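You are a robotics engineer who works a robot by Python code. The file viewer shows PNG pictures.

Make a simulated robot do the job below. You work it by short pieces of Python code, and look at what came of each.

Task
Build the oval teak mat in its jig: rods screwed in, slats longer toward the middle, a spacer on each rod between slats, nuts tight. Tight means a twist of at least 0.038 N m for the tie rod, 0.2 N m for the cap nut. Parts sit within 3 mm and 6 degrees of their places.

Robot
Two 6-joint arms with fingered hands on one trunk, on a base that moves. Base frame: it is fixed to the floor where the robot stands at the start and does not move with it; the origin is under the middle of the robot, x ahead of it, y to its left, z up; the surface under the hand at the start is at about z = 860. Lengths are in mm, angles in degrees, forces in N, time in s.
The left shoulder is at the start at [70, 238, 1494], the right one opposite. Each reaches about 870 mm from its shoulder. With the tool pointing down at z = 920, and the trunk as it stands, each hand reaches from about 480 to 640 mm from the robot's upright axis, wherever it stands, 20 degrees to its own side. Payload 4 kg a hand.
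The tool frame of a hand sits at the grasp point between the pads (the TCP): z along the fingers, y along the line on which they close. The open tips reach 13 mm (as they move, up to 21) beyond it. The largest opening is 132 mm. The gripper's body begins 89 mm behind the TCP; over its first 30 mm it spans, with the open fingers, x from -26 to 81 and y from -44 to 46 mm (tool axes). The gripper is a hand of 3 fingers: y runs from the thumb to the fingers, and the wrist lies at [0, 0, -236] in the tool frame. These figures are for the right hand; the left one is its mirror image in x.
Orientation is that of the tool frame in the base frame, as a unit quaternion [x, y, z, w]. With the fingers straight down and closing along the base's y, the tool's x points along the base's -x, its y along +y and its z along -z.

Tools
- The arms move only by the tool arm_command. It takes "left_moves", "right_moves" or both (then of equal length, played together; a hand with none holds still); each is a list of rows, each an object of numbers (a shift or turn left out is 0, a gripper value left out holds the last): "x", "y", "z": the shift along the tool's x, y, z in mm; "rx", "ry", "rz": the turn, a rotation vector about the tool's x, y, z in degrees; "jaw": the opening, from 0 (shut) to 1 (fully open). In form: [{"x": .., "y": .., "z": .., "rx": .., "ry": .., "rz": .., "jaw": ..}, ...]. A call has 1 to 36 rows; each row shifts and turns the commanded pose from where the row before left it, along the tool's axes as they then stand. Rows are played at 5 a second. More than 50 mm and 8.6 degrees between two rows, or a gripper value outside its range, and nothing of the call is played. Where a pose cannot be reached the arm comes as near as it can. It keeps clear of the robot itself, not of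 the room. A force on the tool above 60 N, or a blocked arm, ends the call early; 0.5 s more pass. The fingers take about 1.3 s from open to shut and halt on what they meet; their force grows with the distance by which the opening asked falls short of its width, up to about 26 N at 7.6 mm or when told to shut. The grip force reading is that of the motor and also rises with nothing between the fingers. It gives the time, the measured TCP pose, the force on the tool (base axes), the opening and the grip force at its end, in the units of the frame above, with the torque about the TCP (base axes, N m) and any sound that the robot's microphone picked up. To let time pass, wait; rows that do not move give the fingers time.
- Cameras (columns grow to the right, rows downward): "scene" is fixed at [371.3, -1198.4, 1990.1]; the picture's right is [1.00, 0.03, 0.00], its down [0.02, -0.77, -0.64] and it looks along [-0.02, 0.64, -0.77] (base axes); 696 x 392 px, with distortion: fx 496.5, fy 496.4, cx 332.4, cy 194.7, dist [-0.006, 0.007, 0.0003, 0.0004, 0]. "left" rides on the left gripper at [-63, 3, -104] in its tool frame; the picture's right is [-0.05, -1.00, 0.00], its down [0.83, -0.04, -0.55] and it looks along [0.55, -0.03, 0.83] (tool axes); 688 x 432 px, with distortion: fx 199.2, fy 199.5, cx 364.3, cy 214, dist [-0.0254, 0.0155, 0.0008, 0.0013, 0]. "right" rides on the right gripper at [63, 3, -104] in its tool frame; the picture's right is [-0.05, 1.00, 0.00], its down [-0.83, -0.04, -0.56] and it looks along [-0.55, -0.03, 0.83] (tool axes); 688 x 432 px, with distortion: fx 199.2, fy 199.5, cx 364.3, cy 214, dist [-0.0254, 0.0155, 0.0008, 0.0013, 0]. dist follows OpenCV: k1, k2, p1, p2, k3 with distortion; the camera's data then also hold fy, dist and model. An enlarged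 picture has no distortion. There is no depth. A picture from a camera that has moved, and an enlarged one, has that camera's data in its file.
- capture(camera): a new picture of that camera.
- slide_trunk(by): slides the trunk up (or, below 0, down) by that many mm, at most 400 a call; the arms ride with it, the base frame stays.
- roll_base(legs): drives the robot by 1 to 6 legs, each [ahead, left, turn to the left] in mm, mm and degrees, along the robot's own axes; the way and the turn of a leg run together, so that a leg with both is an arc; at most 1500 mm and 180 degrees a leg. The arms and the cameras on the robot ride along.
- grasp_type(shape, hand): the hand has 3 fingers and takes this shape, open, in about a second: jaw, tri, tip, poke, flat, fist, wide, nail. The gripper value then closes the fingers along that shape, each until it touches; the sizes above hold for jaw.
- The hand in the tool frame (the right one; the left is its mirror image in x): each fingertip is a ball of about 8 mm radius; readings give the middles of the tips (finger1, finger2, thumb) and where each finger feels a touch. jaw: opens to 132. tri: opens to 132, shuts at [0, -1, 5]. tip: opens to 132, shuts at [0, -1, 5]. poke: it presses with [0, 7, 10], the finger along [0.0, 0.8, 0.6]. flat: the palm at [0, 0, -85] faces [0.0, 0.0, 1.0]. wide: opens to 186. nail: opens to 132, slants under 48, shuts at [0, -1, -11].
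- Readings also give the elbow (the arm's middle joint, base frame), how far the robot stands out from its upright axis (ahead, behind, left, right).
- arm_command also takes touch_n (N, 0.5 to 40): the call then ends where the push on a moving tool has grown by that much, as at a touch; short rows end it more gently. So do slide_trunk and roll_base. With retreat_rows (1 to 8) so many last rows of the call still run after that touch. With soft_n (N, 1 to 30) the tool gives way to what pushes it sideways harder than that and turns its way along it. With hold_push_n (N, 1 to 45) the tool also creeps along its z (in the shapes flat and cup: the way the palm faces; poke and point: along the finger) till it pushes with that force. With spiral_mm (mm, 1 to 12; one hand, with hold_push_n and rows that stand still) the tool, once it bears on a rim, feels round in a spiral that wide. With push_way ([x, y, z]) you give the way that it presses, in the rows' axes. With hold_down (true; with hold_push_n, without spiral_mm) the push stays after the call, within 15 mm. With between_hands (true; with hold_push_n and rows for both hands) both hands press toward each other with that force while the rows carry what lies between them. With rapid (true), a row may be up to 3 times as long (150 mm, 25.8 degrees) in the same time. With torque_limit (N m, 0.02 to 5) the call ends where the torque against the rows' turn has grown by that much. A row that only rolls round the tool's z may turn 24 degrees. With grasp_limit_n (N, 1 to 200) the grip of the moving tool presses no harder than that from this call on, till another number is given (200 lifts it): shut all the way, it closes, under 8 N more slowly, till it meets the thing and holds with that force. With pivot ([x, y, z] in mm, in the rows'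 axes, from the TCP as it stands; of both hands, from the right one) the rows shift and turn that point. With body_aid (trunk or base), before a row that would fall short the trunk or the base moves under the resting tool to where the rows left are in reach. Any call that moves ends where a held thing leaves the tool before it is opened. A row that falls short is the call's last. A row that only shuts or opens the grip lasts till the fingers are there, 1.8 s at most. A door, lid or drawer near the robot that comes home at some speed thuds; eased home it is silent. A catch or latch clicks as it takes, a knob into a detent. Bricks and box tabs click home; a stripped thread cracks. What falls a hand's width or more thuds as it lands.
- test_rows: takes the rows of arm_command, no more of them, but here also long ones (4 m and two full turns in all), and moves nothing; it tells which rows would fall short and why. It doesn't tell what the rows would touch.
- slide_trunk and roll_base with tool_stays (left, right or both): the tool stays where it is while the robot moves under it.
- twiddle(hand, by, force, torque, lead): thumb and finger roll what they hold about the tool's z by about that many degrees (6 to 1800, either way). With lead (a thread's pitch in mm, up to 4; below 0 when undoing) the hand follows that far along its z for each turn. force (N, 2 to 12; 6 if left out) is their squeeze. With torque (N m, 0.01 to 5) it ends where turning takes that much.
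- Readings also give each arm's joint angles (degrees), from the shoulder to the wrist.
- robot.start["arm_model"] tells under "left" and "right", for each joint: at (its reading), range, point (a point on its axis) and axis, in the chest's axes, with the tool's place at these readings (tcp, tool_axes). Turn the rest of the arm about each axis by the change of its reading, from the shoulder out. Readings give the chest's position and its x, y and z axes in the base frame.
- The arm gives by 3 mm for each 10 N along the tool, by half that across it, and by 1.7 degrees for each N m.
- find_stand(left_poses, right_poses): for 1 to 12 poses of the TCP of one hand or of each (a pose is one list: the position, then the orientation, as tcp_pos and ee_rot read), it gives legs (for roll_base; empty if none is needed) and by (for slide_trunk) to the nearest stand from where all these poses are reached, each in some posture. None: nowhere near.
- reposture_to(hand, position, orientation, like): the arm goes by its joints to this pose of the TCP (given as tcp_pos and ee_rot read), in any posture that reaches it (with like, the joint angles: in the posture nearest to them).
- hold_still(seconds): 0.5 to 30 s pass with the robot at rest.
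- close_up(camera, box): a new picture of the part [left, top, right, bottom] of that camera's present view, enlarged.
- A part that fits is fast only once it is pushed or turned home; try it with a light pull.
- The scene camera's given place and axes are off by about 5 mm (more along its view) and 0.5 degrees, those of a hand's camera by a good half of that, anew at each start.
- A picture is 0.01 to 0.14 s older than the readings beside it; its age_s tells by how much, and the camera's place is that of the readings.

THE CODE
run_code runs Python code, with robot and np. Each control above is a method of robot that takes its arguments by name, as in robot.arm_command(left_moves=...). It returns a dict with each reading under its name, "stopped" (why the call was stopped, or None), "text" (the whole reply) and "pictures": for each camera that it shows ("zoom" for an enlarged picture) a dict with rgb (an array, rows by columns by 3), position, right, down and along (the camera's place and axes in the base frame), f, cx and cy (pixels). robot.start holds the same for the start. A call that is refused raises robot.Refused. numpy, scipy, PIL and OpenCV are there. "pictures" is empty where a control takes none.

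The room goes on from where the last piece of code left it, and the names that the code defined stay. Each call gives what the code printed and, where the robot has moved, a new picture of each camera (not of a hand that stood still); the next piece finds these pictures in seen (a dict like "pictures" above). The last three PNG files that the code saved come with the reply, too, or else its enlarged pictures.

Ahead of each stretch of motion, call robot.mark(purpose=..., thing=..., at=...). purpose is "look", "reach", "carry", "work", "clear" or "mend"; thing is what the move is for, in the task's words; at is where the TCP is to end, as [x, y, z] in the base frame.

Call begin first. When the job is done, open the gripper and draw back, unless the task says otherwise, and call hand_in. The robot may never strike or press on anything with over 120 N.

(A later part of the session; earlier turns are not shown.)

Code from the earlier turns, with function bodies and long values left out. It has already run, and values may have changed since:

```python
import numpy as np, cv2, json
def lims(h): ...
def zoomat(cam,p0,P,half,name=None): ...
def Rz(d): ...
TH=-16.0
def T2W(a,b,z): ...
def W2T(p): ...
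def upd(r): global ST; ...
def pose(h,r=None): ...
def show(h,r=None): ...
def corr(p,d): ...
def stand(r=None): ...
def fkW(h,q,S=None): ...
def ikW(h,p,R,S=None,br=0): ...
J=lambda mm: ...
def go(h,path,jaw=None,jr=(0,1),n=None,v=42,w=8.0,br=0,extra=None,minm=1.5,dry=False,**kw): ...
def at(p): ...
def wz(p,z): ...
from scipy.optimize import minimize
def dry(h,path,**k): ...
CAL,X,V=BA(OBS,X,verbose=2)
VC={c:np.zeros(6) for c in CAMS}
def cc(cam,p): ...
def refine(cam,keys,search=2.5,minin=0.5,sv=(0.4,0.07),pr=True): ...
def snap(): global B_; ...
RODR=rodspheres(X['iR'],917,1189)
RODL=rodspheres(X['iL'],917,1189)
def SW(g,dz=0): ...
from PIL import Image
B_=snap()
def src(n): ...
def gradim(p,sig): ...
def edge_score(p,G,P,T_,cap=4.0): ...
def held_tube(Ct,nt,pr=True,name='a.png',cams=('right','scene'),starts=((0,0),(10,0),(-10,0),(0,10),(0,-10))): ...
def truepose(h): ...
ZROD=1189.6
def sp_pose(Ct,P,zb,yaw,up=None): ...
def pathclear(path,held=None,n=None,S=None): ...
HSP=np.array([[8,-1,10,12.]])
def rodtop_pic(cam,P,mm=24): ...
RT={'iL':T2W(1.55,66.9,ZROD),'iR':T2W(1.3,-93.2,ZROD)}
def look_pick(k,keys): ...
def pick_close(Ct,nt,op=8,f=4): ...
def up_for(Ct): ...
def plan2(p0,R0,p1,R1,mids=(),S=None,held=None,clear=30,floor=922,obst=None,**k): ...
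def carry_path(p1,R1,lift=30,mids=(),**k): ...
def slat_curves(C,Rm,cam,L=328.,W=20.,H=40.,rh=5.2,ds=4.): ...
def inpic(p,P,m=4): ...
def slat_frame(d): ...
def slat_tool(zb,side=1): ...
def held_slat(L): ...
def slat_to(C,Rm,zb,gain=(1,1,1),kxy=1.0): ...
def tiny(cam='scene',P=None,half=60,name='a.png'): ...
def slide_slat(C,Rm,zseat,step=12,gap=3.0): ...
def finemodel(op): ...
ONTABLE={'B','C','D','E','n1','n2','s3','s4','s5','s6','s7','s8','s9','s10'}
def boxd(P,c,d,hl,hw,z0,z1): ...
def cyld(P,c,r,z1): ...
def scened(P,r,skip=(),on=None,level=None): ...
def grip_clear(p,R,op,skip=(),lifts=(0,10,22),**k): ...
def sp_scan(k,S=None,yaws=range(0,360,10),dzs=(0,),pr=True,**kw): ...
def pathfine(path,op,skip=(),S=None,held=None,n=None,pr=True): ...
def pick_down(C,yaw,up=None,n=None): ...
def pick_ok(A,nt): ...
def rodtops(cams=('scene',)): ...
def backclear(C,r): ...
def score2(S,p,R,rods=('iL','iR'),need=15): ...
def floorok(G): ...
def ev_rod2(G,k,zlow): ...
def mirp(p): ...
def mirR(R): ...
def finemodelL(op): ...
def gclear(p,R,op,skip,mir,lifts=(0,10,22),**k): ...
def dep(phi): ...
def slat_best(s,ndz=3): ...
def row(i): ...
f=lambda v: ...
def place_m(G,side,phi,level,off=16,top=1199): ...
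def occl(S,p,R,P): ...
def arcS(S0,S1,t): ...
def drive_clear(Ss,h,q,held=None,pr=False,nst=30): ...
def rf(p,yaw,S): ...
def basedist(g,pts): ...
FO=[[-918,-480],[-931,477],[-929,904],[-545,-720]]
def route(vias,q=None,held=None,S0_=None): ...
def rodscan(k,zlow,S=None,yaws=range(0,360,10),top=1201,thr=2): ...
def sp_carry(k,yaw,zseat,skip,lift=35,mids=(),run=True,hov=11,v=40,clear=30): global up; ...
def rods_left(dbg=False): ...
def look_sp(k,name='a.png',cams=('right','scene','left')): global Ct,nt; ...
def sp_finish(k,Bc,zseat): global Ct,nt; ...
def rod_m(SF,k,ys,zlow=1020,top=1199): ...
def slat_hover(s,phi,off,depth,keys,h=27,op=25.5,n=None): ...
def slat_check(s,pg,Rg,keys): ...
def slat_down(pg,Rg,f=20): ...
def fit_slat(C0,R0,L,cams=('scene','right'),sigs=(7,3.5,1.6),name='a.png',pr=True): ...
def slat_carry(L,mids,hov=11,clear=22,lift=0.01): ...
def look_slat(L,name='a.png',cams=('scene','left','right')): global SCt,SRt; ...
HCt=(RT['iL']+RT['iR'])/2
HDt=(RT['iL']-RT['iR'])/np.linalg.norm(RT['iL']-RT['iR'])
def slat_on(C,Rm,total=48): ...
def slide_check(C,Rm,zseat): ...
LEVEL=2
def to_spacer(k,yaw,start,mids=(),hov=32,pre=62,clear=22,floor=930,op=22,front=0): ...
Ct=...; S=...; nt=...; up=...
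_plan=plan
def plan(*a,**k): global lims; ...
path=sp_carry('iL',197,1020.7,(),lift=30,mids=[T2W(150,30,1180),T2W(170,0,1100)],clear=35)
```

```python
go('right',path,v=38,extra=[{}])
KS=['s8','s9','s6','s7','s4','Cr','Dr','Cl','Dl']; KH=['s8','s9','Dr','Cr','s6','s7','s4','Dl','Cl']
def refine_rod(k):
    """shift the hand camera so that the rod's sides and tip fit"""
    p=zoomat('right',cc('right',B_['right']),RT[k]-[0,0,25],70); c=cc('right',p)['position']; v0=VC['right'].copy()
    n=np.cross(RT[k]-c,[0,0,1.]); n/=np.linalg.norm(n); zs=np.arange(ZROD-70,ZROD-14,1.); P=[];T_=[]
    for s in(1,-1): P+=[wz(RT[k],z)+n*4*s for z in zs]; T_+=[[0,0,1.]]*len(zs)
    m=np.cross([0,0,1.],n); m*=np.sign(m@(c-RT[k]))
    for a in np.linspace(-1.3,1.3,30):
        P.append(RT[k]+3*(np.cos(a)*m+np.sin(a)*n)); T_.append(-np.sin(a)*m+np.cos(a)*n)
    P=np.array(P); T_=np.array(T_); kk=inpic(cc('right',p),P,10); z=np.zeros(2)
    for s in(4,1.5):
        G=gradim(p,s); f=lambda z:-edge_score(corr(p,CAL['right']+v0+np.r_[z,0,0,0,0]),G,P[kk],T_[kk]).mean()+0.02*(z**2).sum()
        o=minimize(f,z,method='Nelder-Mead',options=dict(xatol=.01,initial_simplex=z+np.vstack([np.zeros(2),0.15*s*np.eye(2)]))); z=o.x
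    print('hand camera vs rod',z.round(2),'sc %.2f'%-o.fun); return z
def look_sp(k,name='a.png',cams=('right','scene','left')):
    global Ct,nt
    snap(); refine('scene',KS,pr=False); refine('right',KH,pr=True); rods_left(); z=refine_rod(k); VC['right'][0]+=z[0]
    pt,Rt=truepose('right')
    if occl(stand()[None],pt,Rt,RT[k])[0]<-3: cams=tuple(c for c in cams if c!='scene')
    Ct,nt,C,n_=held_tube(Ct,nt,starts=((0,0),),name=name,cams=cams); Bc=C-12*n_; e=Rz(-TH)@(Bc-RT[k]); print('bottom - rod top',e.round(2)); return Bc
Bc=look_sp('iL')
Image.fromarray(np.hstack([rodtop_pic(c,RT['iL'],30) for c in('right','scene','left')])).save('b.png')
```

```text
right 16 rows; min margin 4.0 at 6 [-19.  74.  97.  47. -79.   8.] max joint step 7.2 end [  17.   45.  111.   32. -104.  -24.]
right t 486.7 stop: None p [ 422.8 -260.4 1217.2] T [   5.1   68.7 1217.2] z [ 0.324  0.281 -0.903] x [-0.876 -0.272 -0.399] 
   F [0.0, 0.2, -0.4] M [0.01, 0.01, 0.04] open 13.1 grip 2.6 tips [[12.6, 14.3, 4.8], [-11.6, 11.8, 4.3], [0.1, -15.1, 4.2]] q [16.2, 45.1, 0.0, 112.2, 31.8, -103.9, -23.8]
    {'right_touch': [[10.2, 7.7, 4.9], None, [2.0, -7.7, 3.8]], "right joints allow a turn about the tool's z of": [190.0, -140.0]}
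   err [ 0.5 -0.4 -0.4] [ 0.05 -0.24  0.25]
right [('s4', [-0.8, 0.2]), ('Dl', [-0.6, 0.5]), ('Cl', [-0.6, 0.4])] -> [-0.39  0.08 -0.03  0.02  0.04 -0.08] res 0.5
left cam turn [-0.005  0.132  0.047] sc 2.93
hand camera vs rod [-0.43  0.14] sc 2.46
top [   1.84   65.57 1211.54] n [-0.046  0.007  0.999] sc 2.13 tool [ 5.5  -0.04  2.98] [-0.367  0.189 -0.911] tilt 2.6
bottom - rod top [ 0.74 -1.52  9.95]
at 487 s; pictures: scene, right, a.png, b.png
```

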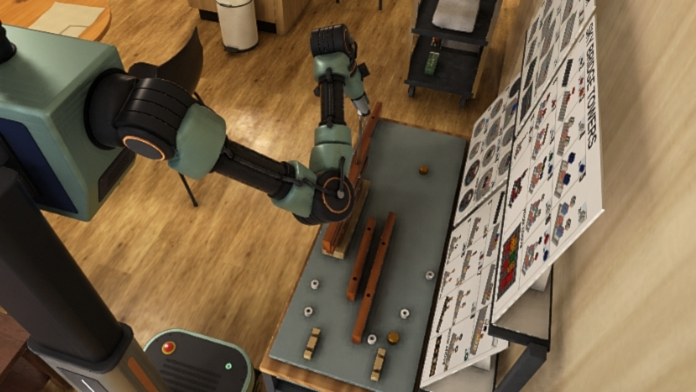

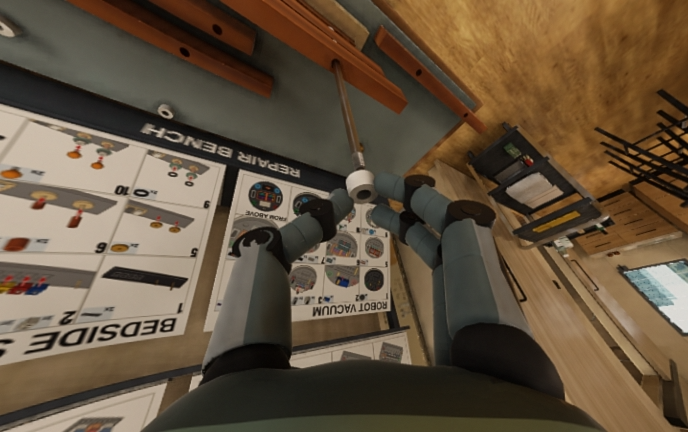

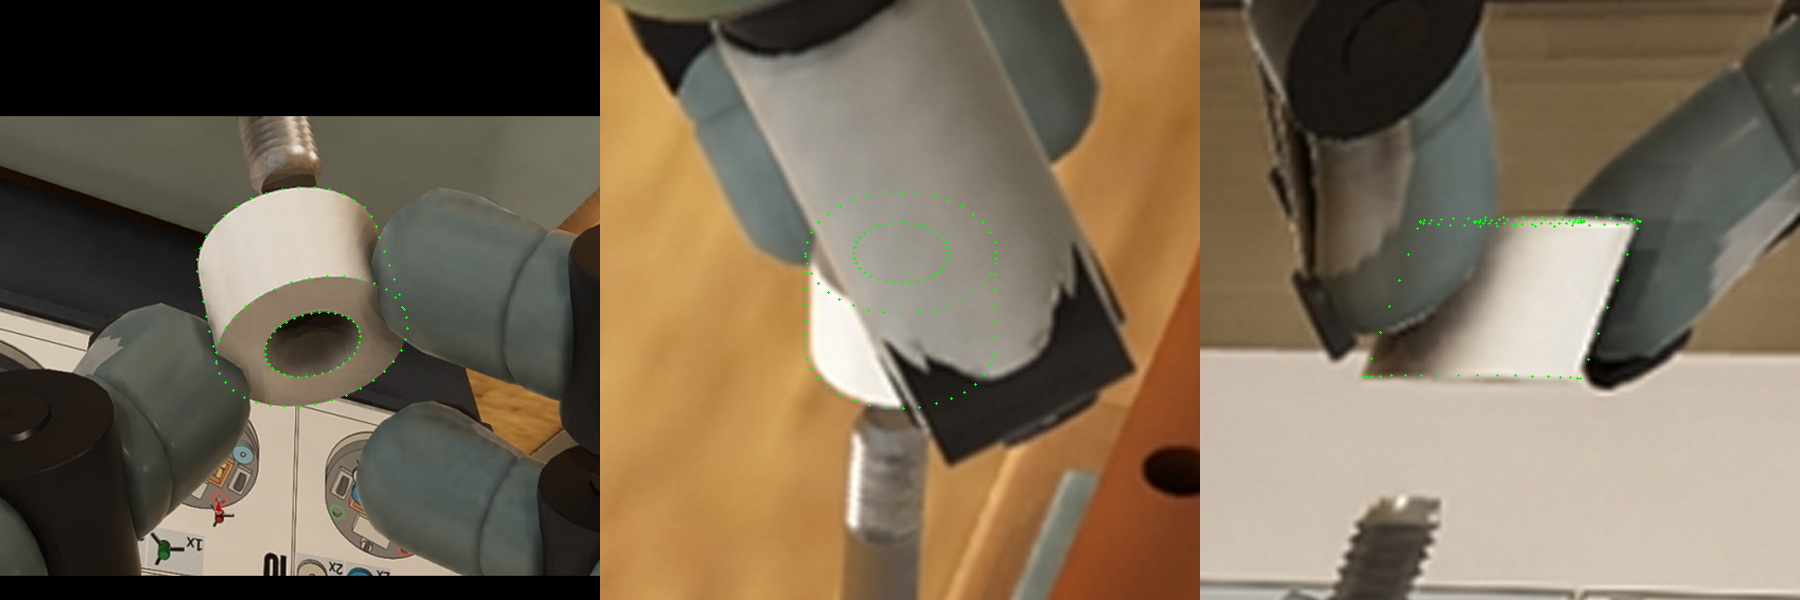

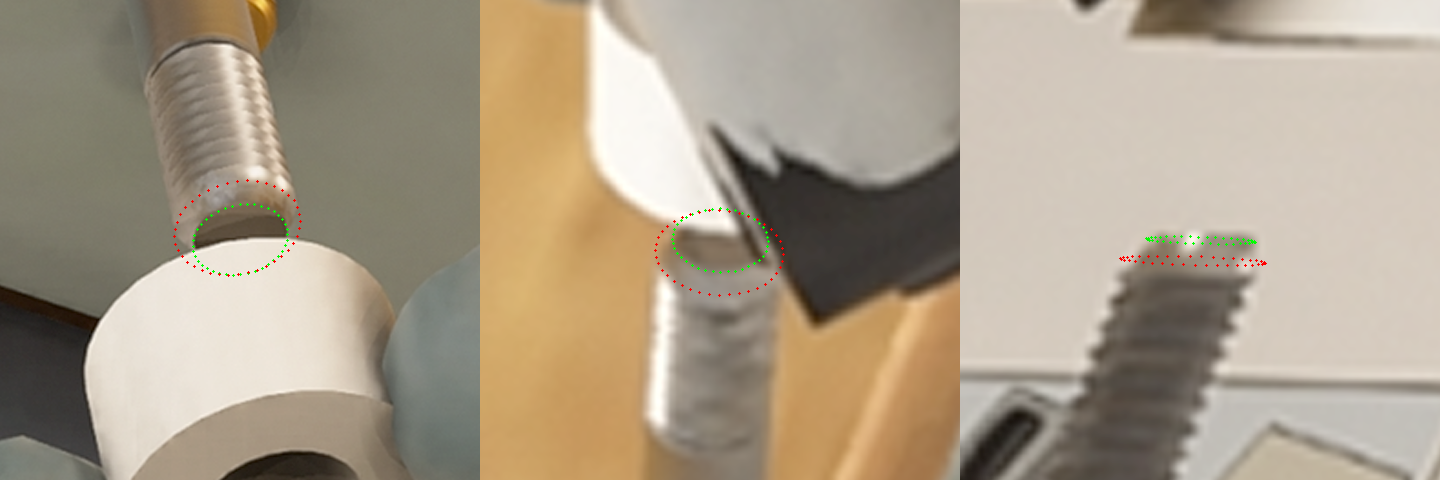

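```python
gap=sp_finish('iL',Bc,1020.7)
```

```text
right t 487.6 stop: None p [ 422.8 -258.8 1209.5] T [   4.6   70.2 1209.5] z [ 0.324  0.281 -0.903] x [-0.876 -0.272 -0.399] 
   F [0.2, 0.1, -0.5] M [0.0, 0.03, 0.0] open 13.1 grip 2.4 tips [[12.6, 14.3, 4.8], [-11.6, 11.8, 4.3], [0.1, -15.1, 4.2]] q [16.1, 44.0, 0.0, 111.6, 30.6, -103.4, -24.5]
    {'right_touch': [[10.1, 8.6, 5.3], None, [2.4, -7.2, 3.9]], "right joints allow a turn about the tool's z of": [190.0, -140.0]}
right [('s4', [1.9, 0.8]), ('Dl', [1.1, 0.7]), ('Cl', [1.3, 0.7])] -> [-0.25 -0.31 -0.1   0.11 -0.06  0.08] res 0.6
left cam turn [-0.011  0.139  0.042] sc 2.92
hand camera vs rod [-0.27  1.42] sc 2.44
top [   1.24   68.15 1205.72] n [-0.04   0.009  0.999] sc 2.14 tool [ 5.64 -0.06  2.79] [-0.371  0.186 -0.91 ] tilt 2.3
bottom - rod top [0.07 1.04 4.13]
right t 489.0 stop: None p [ 422.5 -258.7 1192.2] T [   4.3   70.2 1192.2] z [ 0.324  0.281 -0.903] x [-0.876 -0.272 -0.399] 
   F [0.1, 0.5, -0.2] M [-0.02, -0.05, -0.02] open 13.1 grip 2.8 tips [[12.6, 14.3, 4.8], [-11.6, 11.8, 4.3], [0.1, -15.1, 4.2]] q [14.3, 43.1, 0.0, 110.9, 29.2, -101.3, -24.8]
    {'right_touch': [[10.8, 8.2, 5.4], None, [2.1, -8.3, 4.6]], "right joints allow a turn about the tool's z of": [190.0, -140.0]}
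right [('s4', [0.6, 0.5]), ('Dl', [0.4, 0.3]), ('Cl', [0.4, 0.4])] -> [-0.07 -0.1  -0.13  0.03 -0.04  0.03] res 0.5
left cam turn [0.018 0.125 0.073] sc 2.93
hand camera vs rod [0.  0.6] sc 2.24
top [   0.71   67.45 1188.69] n [-0.048  0.006  0.999] sc 2.26 tool [ 5.51 -0.05  3.  ] [-0.365  0.189 -0.912] tilt 2.8
bottom - rod top [ -0.36   0.38 -12.9 ]
True
right 20 rows; min margin 14.1 at 0 [  14.   44.  110.   30. -101.  -25.] max joint step 1.2 end [  5.  31.  96.  16. -80. -31.]
right t 492.3 stop: None p [ 421.  -258.7 1038.7] T [   2.9   69.8 1038.7] z [ 0.324  0.281 -0.903] x [-0.876 -0.272 -0.399] 
   F [0.8, -0.6, 0.6] M [0.01, 0.02, 0.0] open 13.1 grip 3.0 tips [[12.6, 14.3, 4.8], [-11.6, 11.8, 4.3], [0.1, -15.1, 4.2]] q [4.6, 30.8, 0.0, 96.9, 15.7, -80.2, -30.5]
    {'right_touch': [[10.0, 7.9, 5.2], None, [2.1, -7.9, 4.4]], "right joints allow a turn about the tool's z of": [200.0, -140.0]}
left cam turn [-0.012  0.135  0.043] sc 2.76
top [   0.25   66.91 1033.33] n [-0.037  0.001  0.999] sc 2.45 tool [ 5.38 -0.16  2.95] [-0.371  0.178 -0.912] tilt 2.1
above seat 0.6
at 492 s; pictures: scene, right, a.png
```

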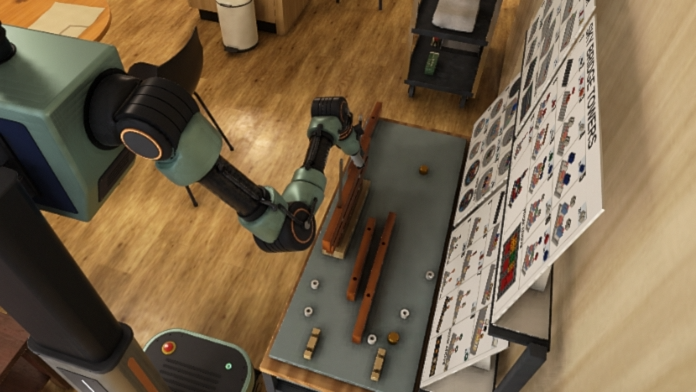

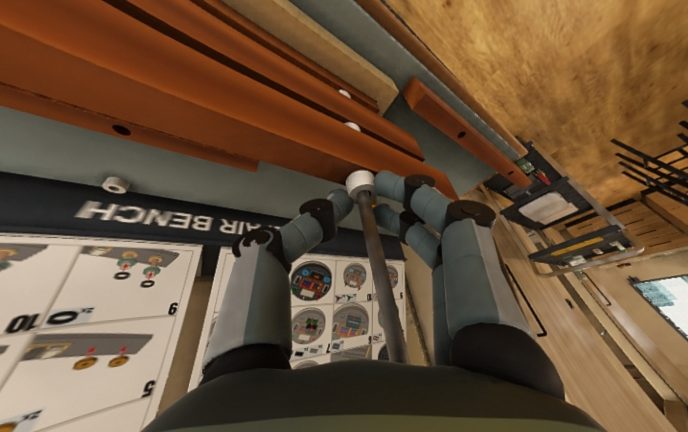

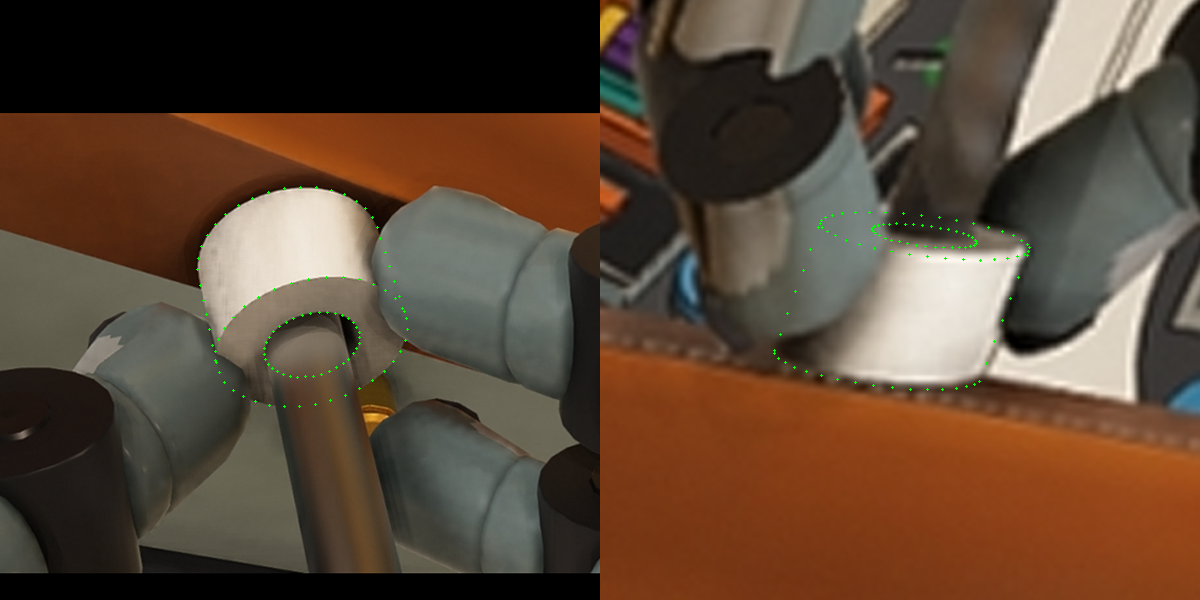

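```python
S=stand(); g0=np.r_[W2T(np.r_[S[:2],0])[:2],S[2]-TH]; print(g0)
ys=np.arange(140,360,10)
for dg in([0,0,-4],[0,0,-7],[0,0,-10],[0,0,-13],[0,0,-16],[0,-30,0],[0,-60,0],[-30,0,-5],[-30,-30,-5],[-50,-20,-5],[0,-30,-8]):
    g=g0+dg; S_=SW(g,S[3]); m=rod_m(S_,'iR',ys,1020,1201)[:,0]; print(dg,'floor',basedist(g,FO).round(),[(int(y),int(a)) for y,a in zip(ys,m) if a>3])
for k in('s8','s9','s4'): print(k); sp_scan(k,S=SW(g0+[0,0,-10],S[3])[0],yaws=range(140,300,15))
```

```text
[-442.55751165 -466.14297043   91.5       ]
[0, 0, -4] floor [ 239.  766. 1170.   23.] [(170, 6)]
[0, 0, -7] floor [ 237.  762. 1164.   28.] [(180, 6), (320, 5)]
[0, 0, -10] floor [ 233.  759. 1159.   31.] [(190, 5), (200, 8), (300, 5), (310, 9), (320, 5)]
[0, 0, -13] floor [ 228.  756. 1155.   34.] [(200, 5), (210, 12), (220, 9), (230, 4), (270, 4), (280, 7), (290, 10), (300, 13), (310, 5)]
[0, 0, -16] floor [ 222.  755. 1152.   36.] [(210, 5), (220, 12), (230, 15), (240, 13), (250, 12), (260, 12), (270, 13), (280, 15), (290, 10), (300, 4)]
[0, -30, 0] floor [ 240.  800. 1208.  -14.] []
[0, -60, 0] floor [ 239.  828. 1237.  -44.] [(170, 3), (180, 3)]
[-30, 0, -5] floor [ 209.  753. 1160.   23.] []
[-30, -30, -5] floor [ 211.  781. 1189.   -7.] [(170, 3), (180, 5)]
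[-50, -20, -5] floor [ 190.  765. 1175.    2.] [(170, 4)]
[0, -30, -8] floor [ 239.  788. 1191.   -1.] [(190, 4), (200, 11), (210, 5), (290, 4), (300, 8), (310, 11), (320, 4)]
s8
140 clear 1.1 stack [22.6]
155 clear 4.5 stack [24.6]
170 clear 10.6 stack [27.9]
185 clear 18.7 stack [27.8]
200 clear 27.3 stack [24.9]
215 clear 35.6 stack [22.3]
230 clear 35.2 D [19.7]
245 clear 26.2 D [17.7]
260 clear 22.9 D [16.5]
275 clear 23.4 D [16.1]
290 clear 24.5 stack [16.5]
s9
140 clear 28.0 rack0 [25.6]
155 clear 22.3 rack0 [21.2]
170 clear 14.7 rack0 [17.]
185 clear 7.0 rack0 [13.3]
200 clear 3.6 rack0 [10.1]
215 clear 6.6 rack0 [7.8]
230 clear 13.9 rack0 [6.4]
245 clear 22.9 rack0 [6.3]
260 clear 33.9 rack0 [7.6]
275 clear 43.3 rack0 [10.6]
290 clear 36.2 rack0 [11.2]
s4
140 clear -1.8 back [12.1]
155 clear 4.1 back [15.1]
170 clear 10.7 back [16.3]
185 clear 4.2 back [16.]
200 clear -9.0 back [14.]
215 clear -20.7 back [10.1]
230 clear -29.9 back [1.5]
at 492 s; pictures: none, as the robot has not moved
```

```python
sp_scan('s8',yaws=range(180,240,10))
p0,R0=pose('right'); st=-R0[:,2]*30+np.r_[R0[:2,0],0]*22
path,pg=to_spacer('s8',205,st,mids=[T2W(-130,-120,1030)],clear=28,front=6,pre=55)
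```

```text
180 clear 15.9 stack [16.7]
190 clear 21.6 stack [14.]
200 clear 27.3 stack [11.6]
210 clear 32.9 stack [9.5]
220 clear 38.3 stack [7.8]
230 clear 35.2 D [6.5]
   plan len 987 rot 507 floor 45.1 back 234 obst -6.1 zmax 1180 m 4.1 cost 79.1
   plan len 331 rot 17 floor 12.6 back 265 obst 27.9 zmax 1066 m 5.6 cost 7.9
right 12 rows; min margin 7.3 at 10 [-59.  48. 119.  -0. -44.   4.] max joint step 8.5 end [-57.  45. 116.   1. -42.  -0.]
rod clear [ -8.  17.  43.  30.  31.  36.  43.  54.  74. 101. 112. 111.]
tcp [[-6, 62, 1049], [-45, 13, 1056], [-61, -56, 1026], [-49, -125, 993], [-33, -196, 965], [-20, -245, 934]]
stack:6 stack:14 stack:23 stack:29 stack:28 stack:28 stack:29 stack:31 stack:32 stack:33 stack:33 stack:31 stack:29 stack:26 stack:23 stack:19 stack:15 stack:11 stack:7 stack:3 stack:2 stack:2 stack:8 stack:19 stack:21 stack:24 stack:27 stack:30 stack:32 stack:32
every row is in reach
at 492 s; pictures: scene
```

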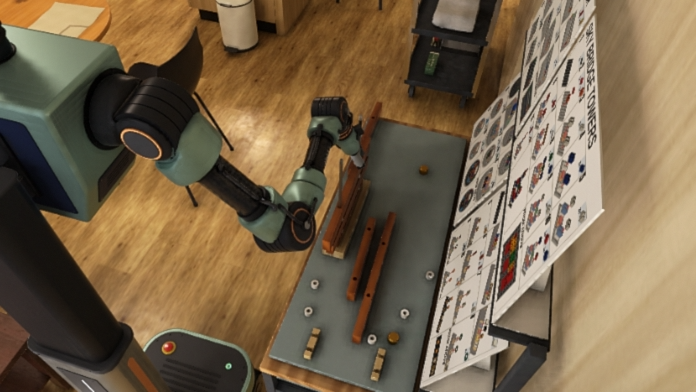

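```python
def stack_spheres(level=None):
    level=LEVEL if level is None else level; out=[]
    for i,L in enumerate([240,328,380,380,328,240][:level+1]):
        for x in np.linspace(-L/2+10,L/2-10,int(L/32)): out.append(np.r_[wz(HCt,896.7+52*i)+HDt*x,21])
    return np.array(out)
_plan2=plan2
def plan2(p0,R0,p1,R1,mids=(),S=None,obst=None,**k):
    S=stand() if S is None else S
    return _plan2(p0,R0,p1,R1,mids,S=S,obst=np.vstack([RODR,RODL,stack_spheres()]) if obst is None else obst,**k)
path,pg=to_spacer('s8',203,st,mids=[T2W(-130,-140,1020)],clear=22,front=8,pre=50,floor=915)
```

```text
plan len 427 rot 169 floor 22.6 back 228 obst 21.7 zmax 1076 m 7.4 cost 21.6
   plan len 335 rot 18 floor 20.3 back 277 obst 22.0 zmax 1066 m 7.4 cost 8.0
right 12 rows; min margin 8.2 at 10 [-58.  46. 119.  -0. -45.   3.] max joint step 9.5 end [-56.  44. 116.   0. -44.   1.]
rod clear [ -8.  16.  38.  23.  31.  48.  62.  72.  84. 102. 113. 111.]
tcp [[-6, 62, 1049], [-38, 11, 1051], [-61, -57, 1020], [-69, -128, 989], [-54, -197, 959], [-24, -245, 933]]
stack:6 stack:14 stack:23 stack:29 stack:25 stack:23 stack:21 stack:21 stack:22 stack:24 stack:26 stack:28 stack:31 stack:33 stack:35 stack:36 stack:36 stack:36 stack:35 stack:33 stack:31 stack:29 stack:30 stack:34 stack:32 stack:33 stack:33 stack:33 stack:33 stack:33
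every row is in reach
at 492 s; pictures: scene
```

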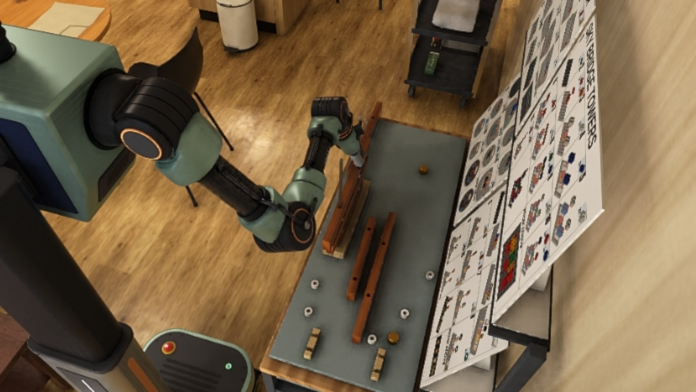

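```python
robot.mark(purpose='clear',thing='spacer',at=at(pose('right')[0]))
r=upd(robot.arm_command(right_moves=[{'jaw':J(22)}])); show('right')
path,pg=to_spacer('s8',203,st,mids=[T2W(-130,-140,1020)],clear=24,front=8,pre=50,floor=915)
robot.mark(purpose='reach',thing='spacer',at=at(pg))
r=go('right',path,v=30,extra=[{}])
C=look_pick('s8',['s8','s9','Dr','Cr']); pt,Rt=truepose('right'); print(W2T(pt),W2T(pg))
```

```text
right t 493.5 stop: None p [ 421.2 -258.5 1038.7] T [   3.    70.  1038.7] z [ 0.324  0.281 -0.903] x [-0.876 -0.272 -0.399] 
   F [-0.1, -0.1, 0.9] M [-0.02, 0.01, -0.03] open 20.6 grip 0.0 tips [[11.4, 18.4, 4.2], [-11.6, 18.8, 4.2], [0.1, -20.2, 3.9]] q [4.6, 30.9, 0.0, 96.8, 15.7, -80.2, -30.5]
    {'left_mean force': [-0.05, -0.04, -0.17], 'right_mean force': [-0.01, -0.18, 0.12], "right joints allow a turn about the tool's z of": [200.0, -140.0]}
   plan len 387 rot 108 floor 24.9 back 223 obst 23.9 zmax 1066 m 6.9 cost 14.2
   plan len 337 rot 19 floor 20.4 back 277 obst 24.0 zmax 1066 m 7.4 cost 8.0
right 12 rows; min margin 8.2 at 10 [-58.  46. 119.  -0. -45.   3.] max joint step 9.4 end [-56.  44. 116.   0. -44.   1.]
rod clear [ -8.  16.  39.  25.  34.  50.  64.  73.  85. 103. 113. 111.]
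tcp [[-6, 62, 1049], [-40, 11, 1052], [-63, -57, 1021], [-71, -127, 989], [-55, -197, 959], [-24, -245, 933]]
stack:6 stack:14 stack:23 stack:29 stack:26 stack:24 stack:23 stack:23 stack:24 stack:27 stack:29 stack:31 stack:33 stack:36 stack:37 stack:38 stack:39 stack:39 stack:37 stack:35 stack:33 stack:31 stack:32 stack:35 stack:33 stack:33 stack:33 stack:33 stack:33 stack:33
every row is in reach
right 16 rows; min margin 8.7 at 14 [-57.  45. 118.  -0. -45.   3.] max joint step 8.0 end [-56.  44. 116.   0. -44.   1.]
right t 497.9 stop: None p [ 314.6 -553.8  920.4] T [ -18.1 -243.2  920.4] z [ 0.287  0.29  -0.913] x [-0.853 -0.356 -0.382] 
   F [-0.1, 0.4, 0.2] M [0.02, -0.02, 0.01] open 22.0 grip 0.1 tips [[11.4, 18.4, 4.2], [-11.6, 19.3, 5.5], [-0.1, -20.7, 3.9]] q [-56.0, 42.6, 0.0, 116.2, -0.3, -43.6, 0.0]
    {"right joints allow a turn about the tool's z of": [170.0, -170.0]}
   err [ 0.3  1.4 -0.9] [ 0.31  0.13 -0.23]
right [('s8', [-0.7, -1.2]), ('s9', [-0.6, -1.1]), ('Dr', [-0.6, -1.0])] -> [ 0.38  0.59  0.99 -0.01  0.03  0.02] res 0.5
s8 [ -13.84 -246.6   884.47] [-0.04 -0.08  9.48  4.71 11.93] 3.15
[ -17.78723688 -244.81463015  920.40153882] [ -10.4111472  -244.64645615  889.28635918]
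at 498 s; pictures: scene, right, a.png
```

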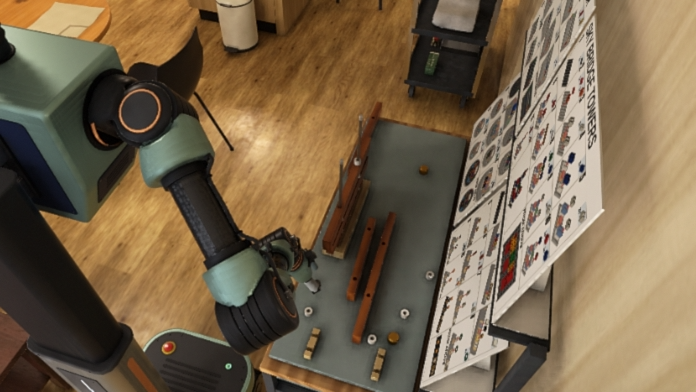

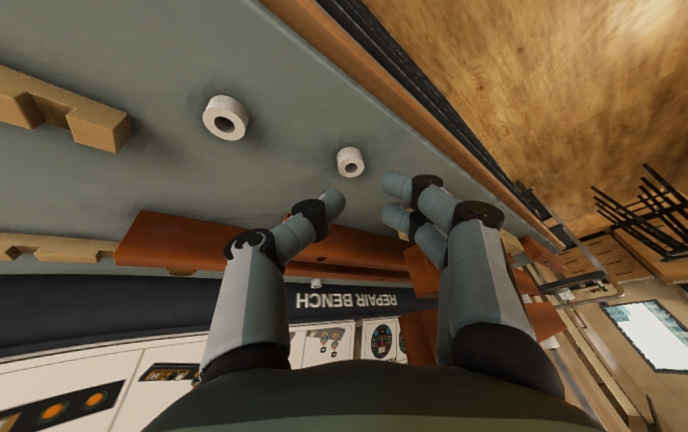

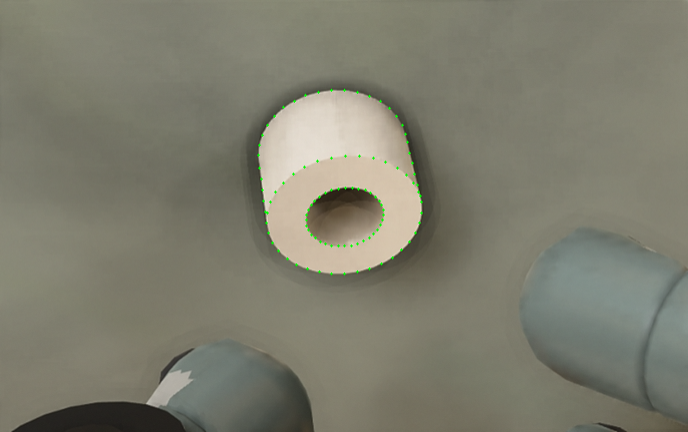

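```python
Ct,nt,A=pick_down(C,203)
if pick_ok(A,nt):
    Ct,nt=pick_close(Ct,nt); ONTABLE.discard('s8'); up=up_for(Ct); S0=stand(); S3=S0+[0,0,-14.5,0]
    for y in range(205,235,5): print(y,[round(score2(S3[None],*sp_pose(Ct,RT['iR'],z,y,up),rods=('iL',))[0],1) for z in(1212,1192,1100,1020)],occl(S3[None],*sp_pose(Ct,RT['iR'],1200,y,up),RT['iR']).round())
    p1,R1=sp_pose(Ct,RT['iR'],ZROD+20,218,up); qh=ikW('right',p1,R1,S3)[0]; Ph,Rh=fkW('right',qh,S0); print(W2T(Ph),drive_clear([S0,S3],'right',qh,HSP).round())
    path=carry_path(Ph,Rh,lift=25,mids=[T2W(-110,-130,1060)],held=HSP,clear=28); ps=pathclear(path,HSP); pathfine(path,12); dry('right',path)
```

```text
right 6 rows; min margin 10.4 at 0 [-56.  43. 115.   0. -43.  -0.] max joint step 2.0 end [-51.  37. 108.   2. -39.  -7.]
right t 499.6 stop: None p [ 319.9 -557.4  890. ] T [ -12.  -245.2  890. ] z [ 0.292  0.288 -0.912] x [-0.851 -0.358 -0.385] 
   F [1.2, -1.0, 5.4] M [-0.11, -0.09, 0.02] open 22.3 grip 0.0 tips [[11.4, 18.4, 4.2], [-11.6, 19.3, 5.5], [-0.5, -19.8, 4.1]] q [-51.6, 37.0, 0.0, 109.2, 0.9, -40.1, -7.2]
    {'left_mean force': [0.14, 0.29, -0.1], 'right_mean force': [0.67, -1.56, 4.49], 'right_touch': [None, None, [4.5, -22.1, 14.2]], "right joints allow a turn about the tool's z of": [180.0, -160.0]}
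top [ -14.65 -245.76  884.38] n [-0.001 -0.001  1.   ] sc 3.11 tool [ 5.31 -0.1   4.42] [-0.381  0.139 -0.914] tilt 0.1
grip point in tool [ 5.88 -0.31  5.79] off [-0.12 -0.31  1.19] high by 1.09 F [0.67, -1.56, 4.49]
right t 501.0 stop: None p [ 320.6 -558.2  890.2] T [ -11.1 -245.8  890.2] z [ 0.284  0.285 -0.915] x [-0.853 -0.361 -0.377] 
   F [0.3, -1.5, 4.7] M [-0.04, -0.02, -0.06] open 13.0 grip 4.4 tips [[12.9, 12.6, 4.5], [-12.6, 10.9, 4.4], [0.3, -17.6, 4.0]] q [-51.6, 37.4, 0.0, 109.1, 1.7, -40.1, -7.4]
    {'left_mean force': [-0.02, -0.07, -0.2], 'right_mean force': [1.52, -2.07, 5.2], 'right_touch': [[12.7, 7.8, 8.9], None, [2.1, -12.9, 6.9]], "right joints allow a turn about the tool's z of": [180.0, -160.0]}
top [ -13.2  -248.98  884.04] n [-0.029  0.016  0.999] sc 2.56 tool [ 4.86 -1.87  3.75] [-0.363  0.171 -0.916] tilt 1.9
  tip height over top -1.1  from axis 16.5
  tip height over top 7.9  from axis 20.1
  tip height over top -1.3  from axis 16.3
205 [np.float64(8.6), np.float64(11.3), np.float64(19.7), np.float64(28.0)] [17.]
210 [np.float64(12.7), np.float64(13.5), np.float64(20.0), np.float64(26.8)] [8.]
215 [np.float64(13.2), np.float64(14.0), np.float64(20.5), np.float64(25.7)] [-0.]
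220 [np.float64(11.6), np.float64(12.7), np.float64(19.3), np.float64(24.7)] [-9.]
225 [np.float64(9.5), np.float64(10.8), np.float64(18.1), np.float64(23.8)] [-16.]
230 [np.float64(7.8), np.float64(9.2), np.float64(17.0), np.float64(23.0)] [-23.]
[-106.11758422    9.40023462 1227.22318095] [  9. 207. 182.  98.   1.]
   plan len 447 rot 70 floor 30.7 back 241 obst 28.0 zmax 1227 m 5.0 cost 11.7
   plan len 427 rot 40 floor 32.7 back 226 obst 27.8 zmax 1227 m 5.2 cost 10.2
right 13 rows; min margin 5.0 at 5 [-43.  63. 139.  22. -76.  -6.] max joint step 11.7 end [  5.  57. 130.  53. -93. -36.]
rod clear [110. 109. 109. 109. 103.  86.  65.  49.  39.  44.  66.  86.  97.]
tcp [[-11, -246, 906], [-40, -229, 969], [-70, -191, 1033], [-79, -130, 1085], [-92, -73, 1139], [-103, -19, 1199], [-106, 9, 1227]]
stack:35 stack:30 stack:29 stack:29 stack:28 stack:27 stack:31 stack:32 stack:33 stack:33 stack:36 stack:42 stack:50 stack:56 stack:63 stack:71 stack:80 stack:89 stack:99 stack:110 stack:121 stack:132 stack:143 stack:154 stack:166 stack:177 stack:187 stack:198 stack:205 stack:209
every row is in reach
at 501 s; pictures: scene, right, a.png
```

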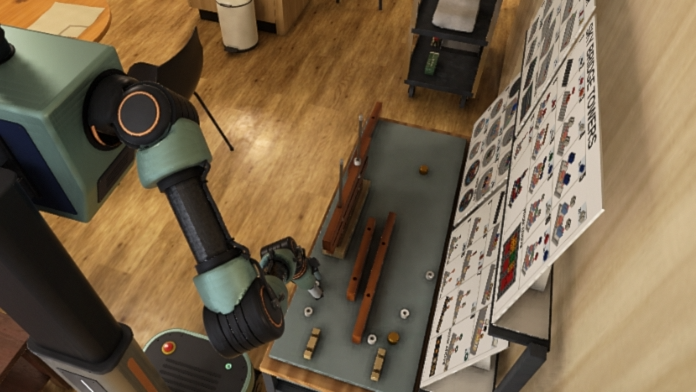

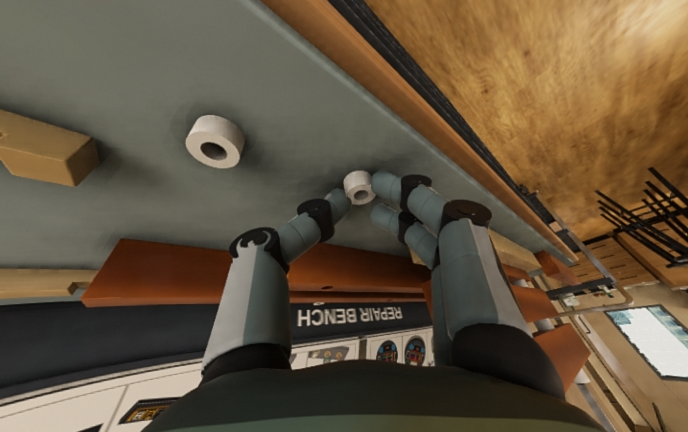

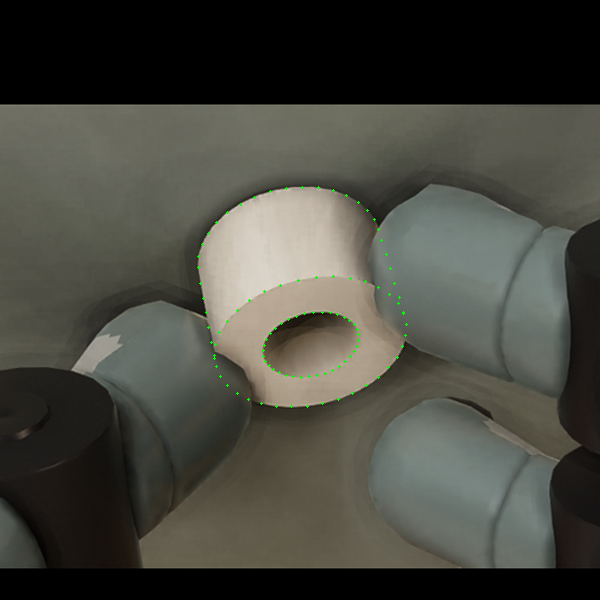

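```python
p1,R1=sp_pose(Ct,RT['iR'],ZROD+20,212,up); qh=ikW('right',p1,R1,S3)[0]; Ph,Rh=fkW('right',qh,S0)
path=carry_path(Ph,Rh,lift=25,mids=[T2W(-110,-130,1060)],held=HSP,clear=28); ps=pathclear(path,HSP); pathfine(path,12); assert dry('right',path)
robot.mark(purpose='carry',thing='spacer',at=at(sp_pose(Ct,RT['iR'],1020.7,212,up)[0]))
r=go('right',path,v=38); assert r['stopped'] is None and pose('right')[0][2]>Ph[2]-4
r=upd(robot.roll_base(legs=[[0,0,-14.5]])); S=stand(); print(r['stopped'],r.get('cut short'),W2T(np.r_[S[:2],0]).round(1),S[2]-TH,S[3]); show('right')
KS=['s9','s6','s7','s4','Cr','Dr','Cl','Dl']; KH=['s9','Dr','Cr','s6','s7','s4','Dl','Cl']
Bc=look_sp('iR')
```

```text
plan len 427 rot 36 floor 32.7 back 229 obst 27.8 zmax 1227 m 5.2 cost 10.2
   plan len 427 rot 36 floor 32.7 back 229 obst 27.8 zmax 1227 m 5.2 cost 10.2
right 13 rows; min margin 5.0 at 5 [-42.  62. 139.  21. -77.  -4.] max joint step 11.4 end [  7.  52. 131.  48. -99. -32.]
rod clear [110. 109. 109. 109. 102.  85.  66.  50.  42.  46.  66.  85.  96.]
tcp [[-11, -246, 906], [-40, -229, 969], [-70, -191, 1033], [-78, -130, 1085], [-92, -72, 1139], [-102, -19, 1199], [-106, 9, 1227]]
stack:35 stack:30 stack:29 stack:29 stack:29 stack:27 stack:31 stack:32 stack:34 stack:34 stack:36 stack:42 stack:49 stack:56 stack:63 stack:71 stack:80 stack:89 stack:99 stack:110 stack:121 stack:132 stack:143 stack:154 stack:165 stack:177 stack:187 stack:198 stack:205 stack:209
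every row is in reach
right 14 rows; min margin 5.0 at 5 [-47.  61. 139.  17. -74.  -2.] max joint step 9.9 end [  7.  52. 131.  48. -99. -32.]
right t 505.2 stop: None p [ 298.9 -285.7 1224.4] T [-107.1   10.2 1224.4] z [ 0.132  0.409 -0.903] x [-0.633 -0.666 -0.394] 
   F [0.5, 0.0, -1.1] M [0.0, 0.02, 0.01] open 12.2 grip 2.9 tips [[12.9, 12.6, 4.5], [-12.6, 10.9, 4.4], [0.3, -17.6, 4.0]] q [6.5, 49.7, 0.0, 131.8, 45.8, -100.3, -32.9]
    {'right_touch': [[9.6, 6.0, 4.2], None, [1.9, -9.5, 4.6]], "right joints allow a turn about the tool's z of": [200.0, -140.0]}
   err [-1.3  0.8 -2.8] [ 0.31 -0.06 -0.  ]
None None [-439.  -460.4    0. ] 76.5 -2.5
right t 506.7 stop: None p [ 376.1 -413.1 1225. ] T [   2.3  -91.  1225. ] z [ 0.233  0.359 -0.904] x [-0.781 -0.485 -0.394] 
   F [-0.4, -0.4, -0.4] M [0.01, 0.02, -0.01] open 12.2 grip 3.0 tips [[12.9, 12.6, 4.5], [-12.6, 10.9, 4.4], [0.3, -17.6, 4.0]] q [6.5, 49.7, 0.0, 131.8, 45.8, -100.3, -32.9]
    {'right_touch': [[8.7, 6.1, 5.0], None, [1.7, -9.7, 4.4]]}
right [('s6', [0.3, -0.3]), ('s4', [0.6, -0.4]), ('Dl', [0.6, 0.0]), ('Cl', [0.6, -0.1])] -> [ 0.11 -0.14 -0.04  0.05  0.08 -0.05] res 0.4
left cam turn [-0.024  0.089  0.147] sc 2.89
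hand camera vs rod [0.14 0.54] sc 2.23
top [   1.2   -93.24 1219.7 ] n [ 0.007 -0.025  1.   ] sc 2.05 tool [ 4.66 -2.13  4.39] [-0.378  0.148 -0.914] tilt 1.5
bottom - rod top [-0.34  0.12 18.1 ]
at 507 s; pictures: scene, right, left, a.png
```

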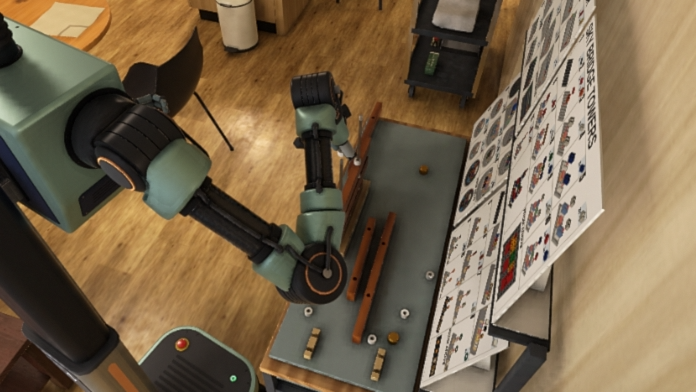

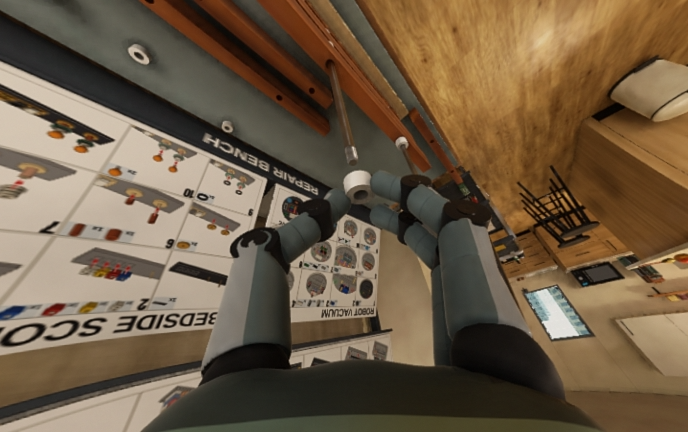

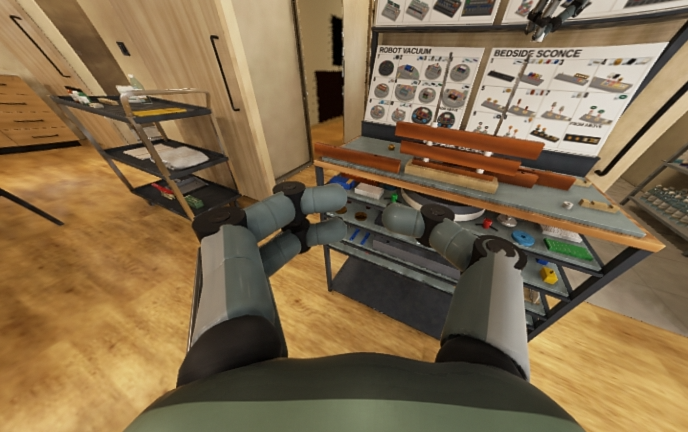

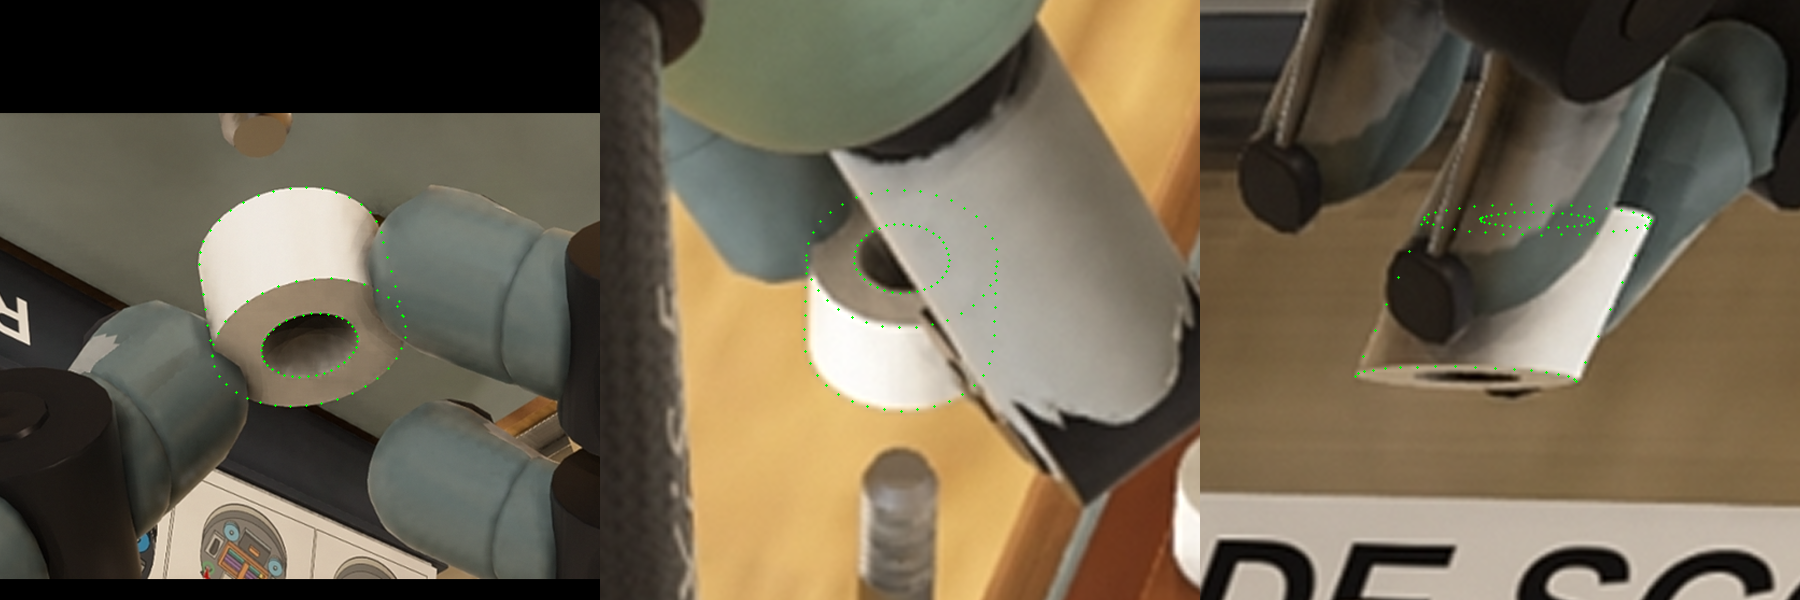

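```python
gap=sp_finish('iR',Bc,1020.7)
```

```text
right t 507.5 stop: None p [ 377.4 -412.9 1210.2] T [   3.5  -90.4 1210.2] z [ 0.233  0.361 -0.903] x [-0.781 -0.484 -0.394] 
   F [-0.5, 0.6, -0.2] M [0.0, -0.01, 0.0] open 12.2 grip 3.0 tips [[12.9, 12.6, 4.5], [-12.6, 10.9, 4.4], [0.3, -17.6, 4.0]] q [4.2, 48.8, 0.0, 131.2, 43.9, -98.2, -33.9]
    {'right_touch': [[8.7, 5.9, 4.9], None, [2.8, -10.3, 4.1]], "right joints allow a turn about the tool's z of": [200.0, -130.0]}
right [('s6', [-1.9, -0.1]), ('s4', [-1.8, -0.4]), ('Dl', [-1.3, -0.4]), ('Cl', [-1.5, -0.5])] -> [-0.18  0.63  0.17 -0.06 -0.01 -0.09] res 0.6
left cam turn [0.096 0.074 0.21 ] sc 2.90
hand camera vs rod [-0.18  0.11] sc 1.90
top [   2.27  -94.06 1204.02] n [ 0.004 -0.019  1.   ] sc 1.90 tool [ 4.55 -2.09  4.57] [-0.382  0.154 -0.911] tilt 1.1
bottom - rod top [ 0.77 -0.77  2.43]
right t 508.9 stop: None p [ 376.7 -412.1 1194.8] T [   2.6  -89.9 1194.8] z [ 0.233  0.359 -0.904] x [-0.781 -0.485 -0.394] 
   F [0.3, -0.7, -0.5] M [-0.01, -0.02, 0.02] open 12.2 grip 3.1 tips [[12.9, 12.6, 4.5], [-12.6, 10.9, 4.4], [0.3, -17.6, 4.0]] q [2.4, 46.6, 0.0, 130.3, 41.1, -97.1, -35.6]
    {'right_touch': [[9.2, 5.6, 5.5], None, [1.6, -9.6, 4.4]], "right joints allow a turn about the tool's z of": [200.0, -130.0]}
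right [('s6', [0.2, 0.5]), ('s4', [0.3, 0.3]), ('Dl', [0.3, 0.3]), ('Cl', [0.3, 0.4])] -> [ 0.18  0.11 -0.53  0.04 -0.01 -0.01] res 1.3
left cam turn [0.121 0.056 0.249] sc 2.92
hand camera vs rod [-0.29  0.39] sc 2.28
top [   1.57  -93.13 1189.2 ] n [ 0.009 -0.015  1.   ] sc 2.12 tool [ 5.08 -2.06  3.5 ] [-0.386  0.151 -0.91 ] tilt 1.0
bottom - rod top [  0.01   0.11 -12.4 ]
True
right 20 rows; min margin 13.4 at 0 [  2.  47. 131.  41. -97. -35.] max joint step 1.3 end [-10.  28. 115.  22. -78. -52.]
right t 512.6 stop: None p [ 377.3 -411.2 1039.4] T [   2.9  -88.8 1039.4] z [ 0.233  0.359 -0.904] x [-0.781 -0.485 -0.394] 
   F [-0.4, 0.8, 1.0] M [0.02, 0.02, 0.0] open 12.5 grip 3.4 tips [[12.9, 12.6, 4.5], [-12.6, 10.9, 4.4], [0.3, -17.6, 4.0]] q [-9.1, 28.1, 0.0, 115.0, 21.9, -78.4, -51.7]
    {'right_touch': [[9.7, 6.1, 4.8], None, [2.1, -9.5, 3.5]], "right joints allow a turn about the tool's z of": [220.0, -120.0]}
left cam turn [0.096 0.093 0.197] sc 2.69
top [   1.12  -92.44 1033.76] n [ 0.005 -0.006  1.   ] sc 2.38 tool [ 4.83 -1.99  4.07] [-0.391  0.161 -0.906] tilt 0.5
above seat 1.1
at 513 s; pictures: scene, right, a.png
```

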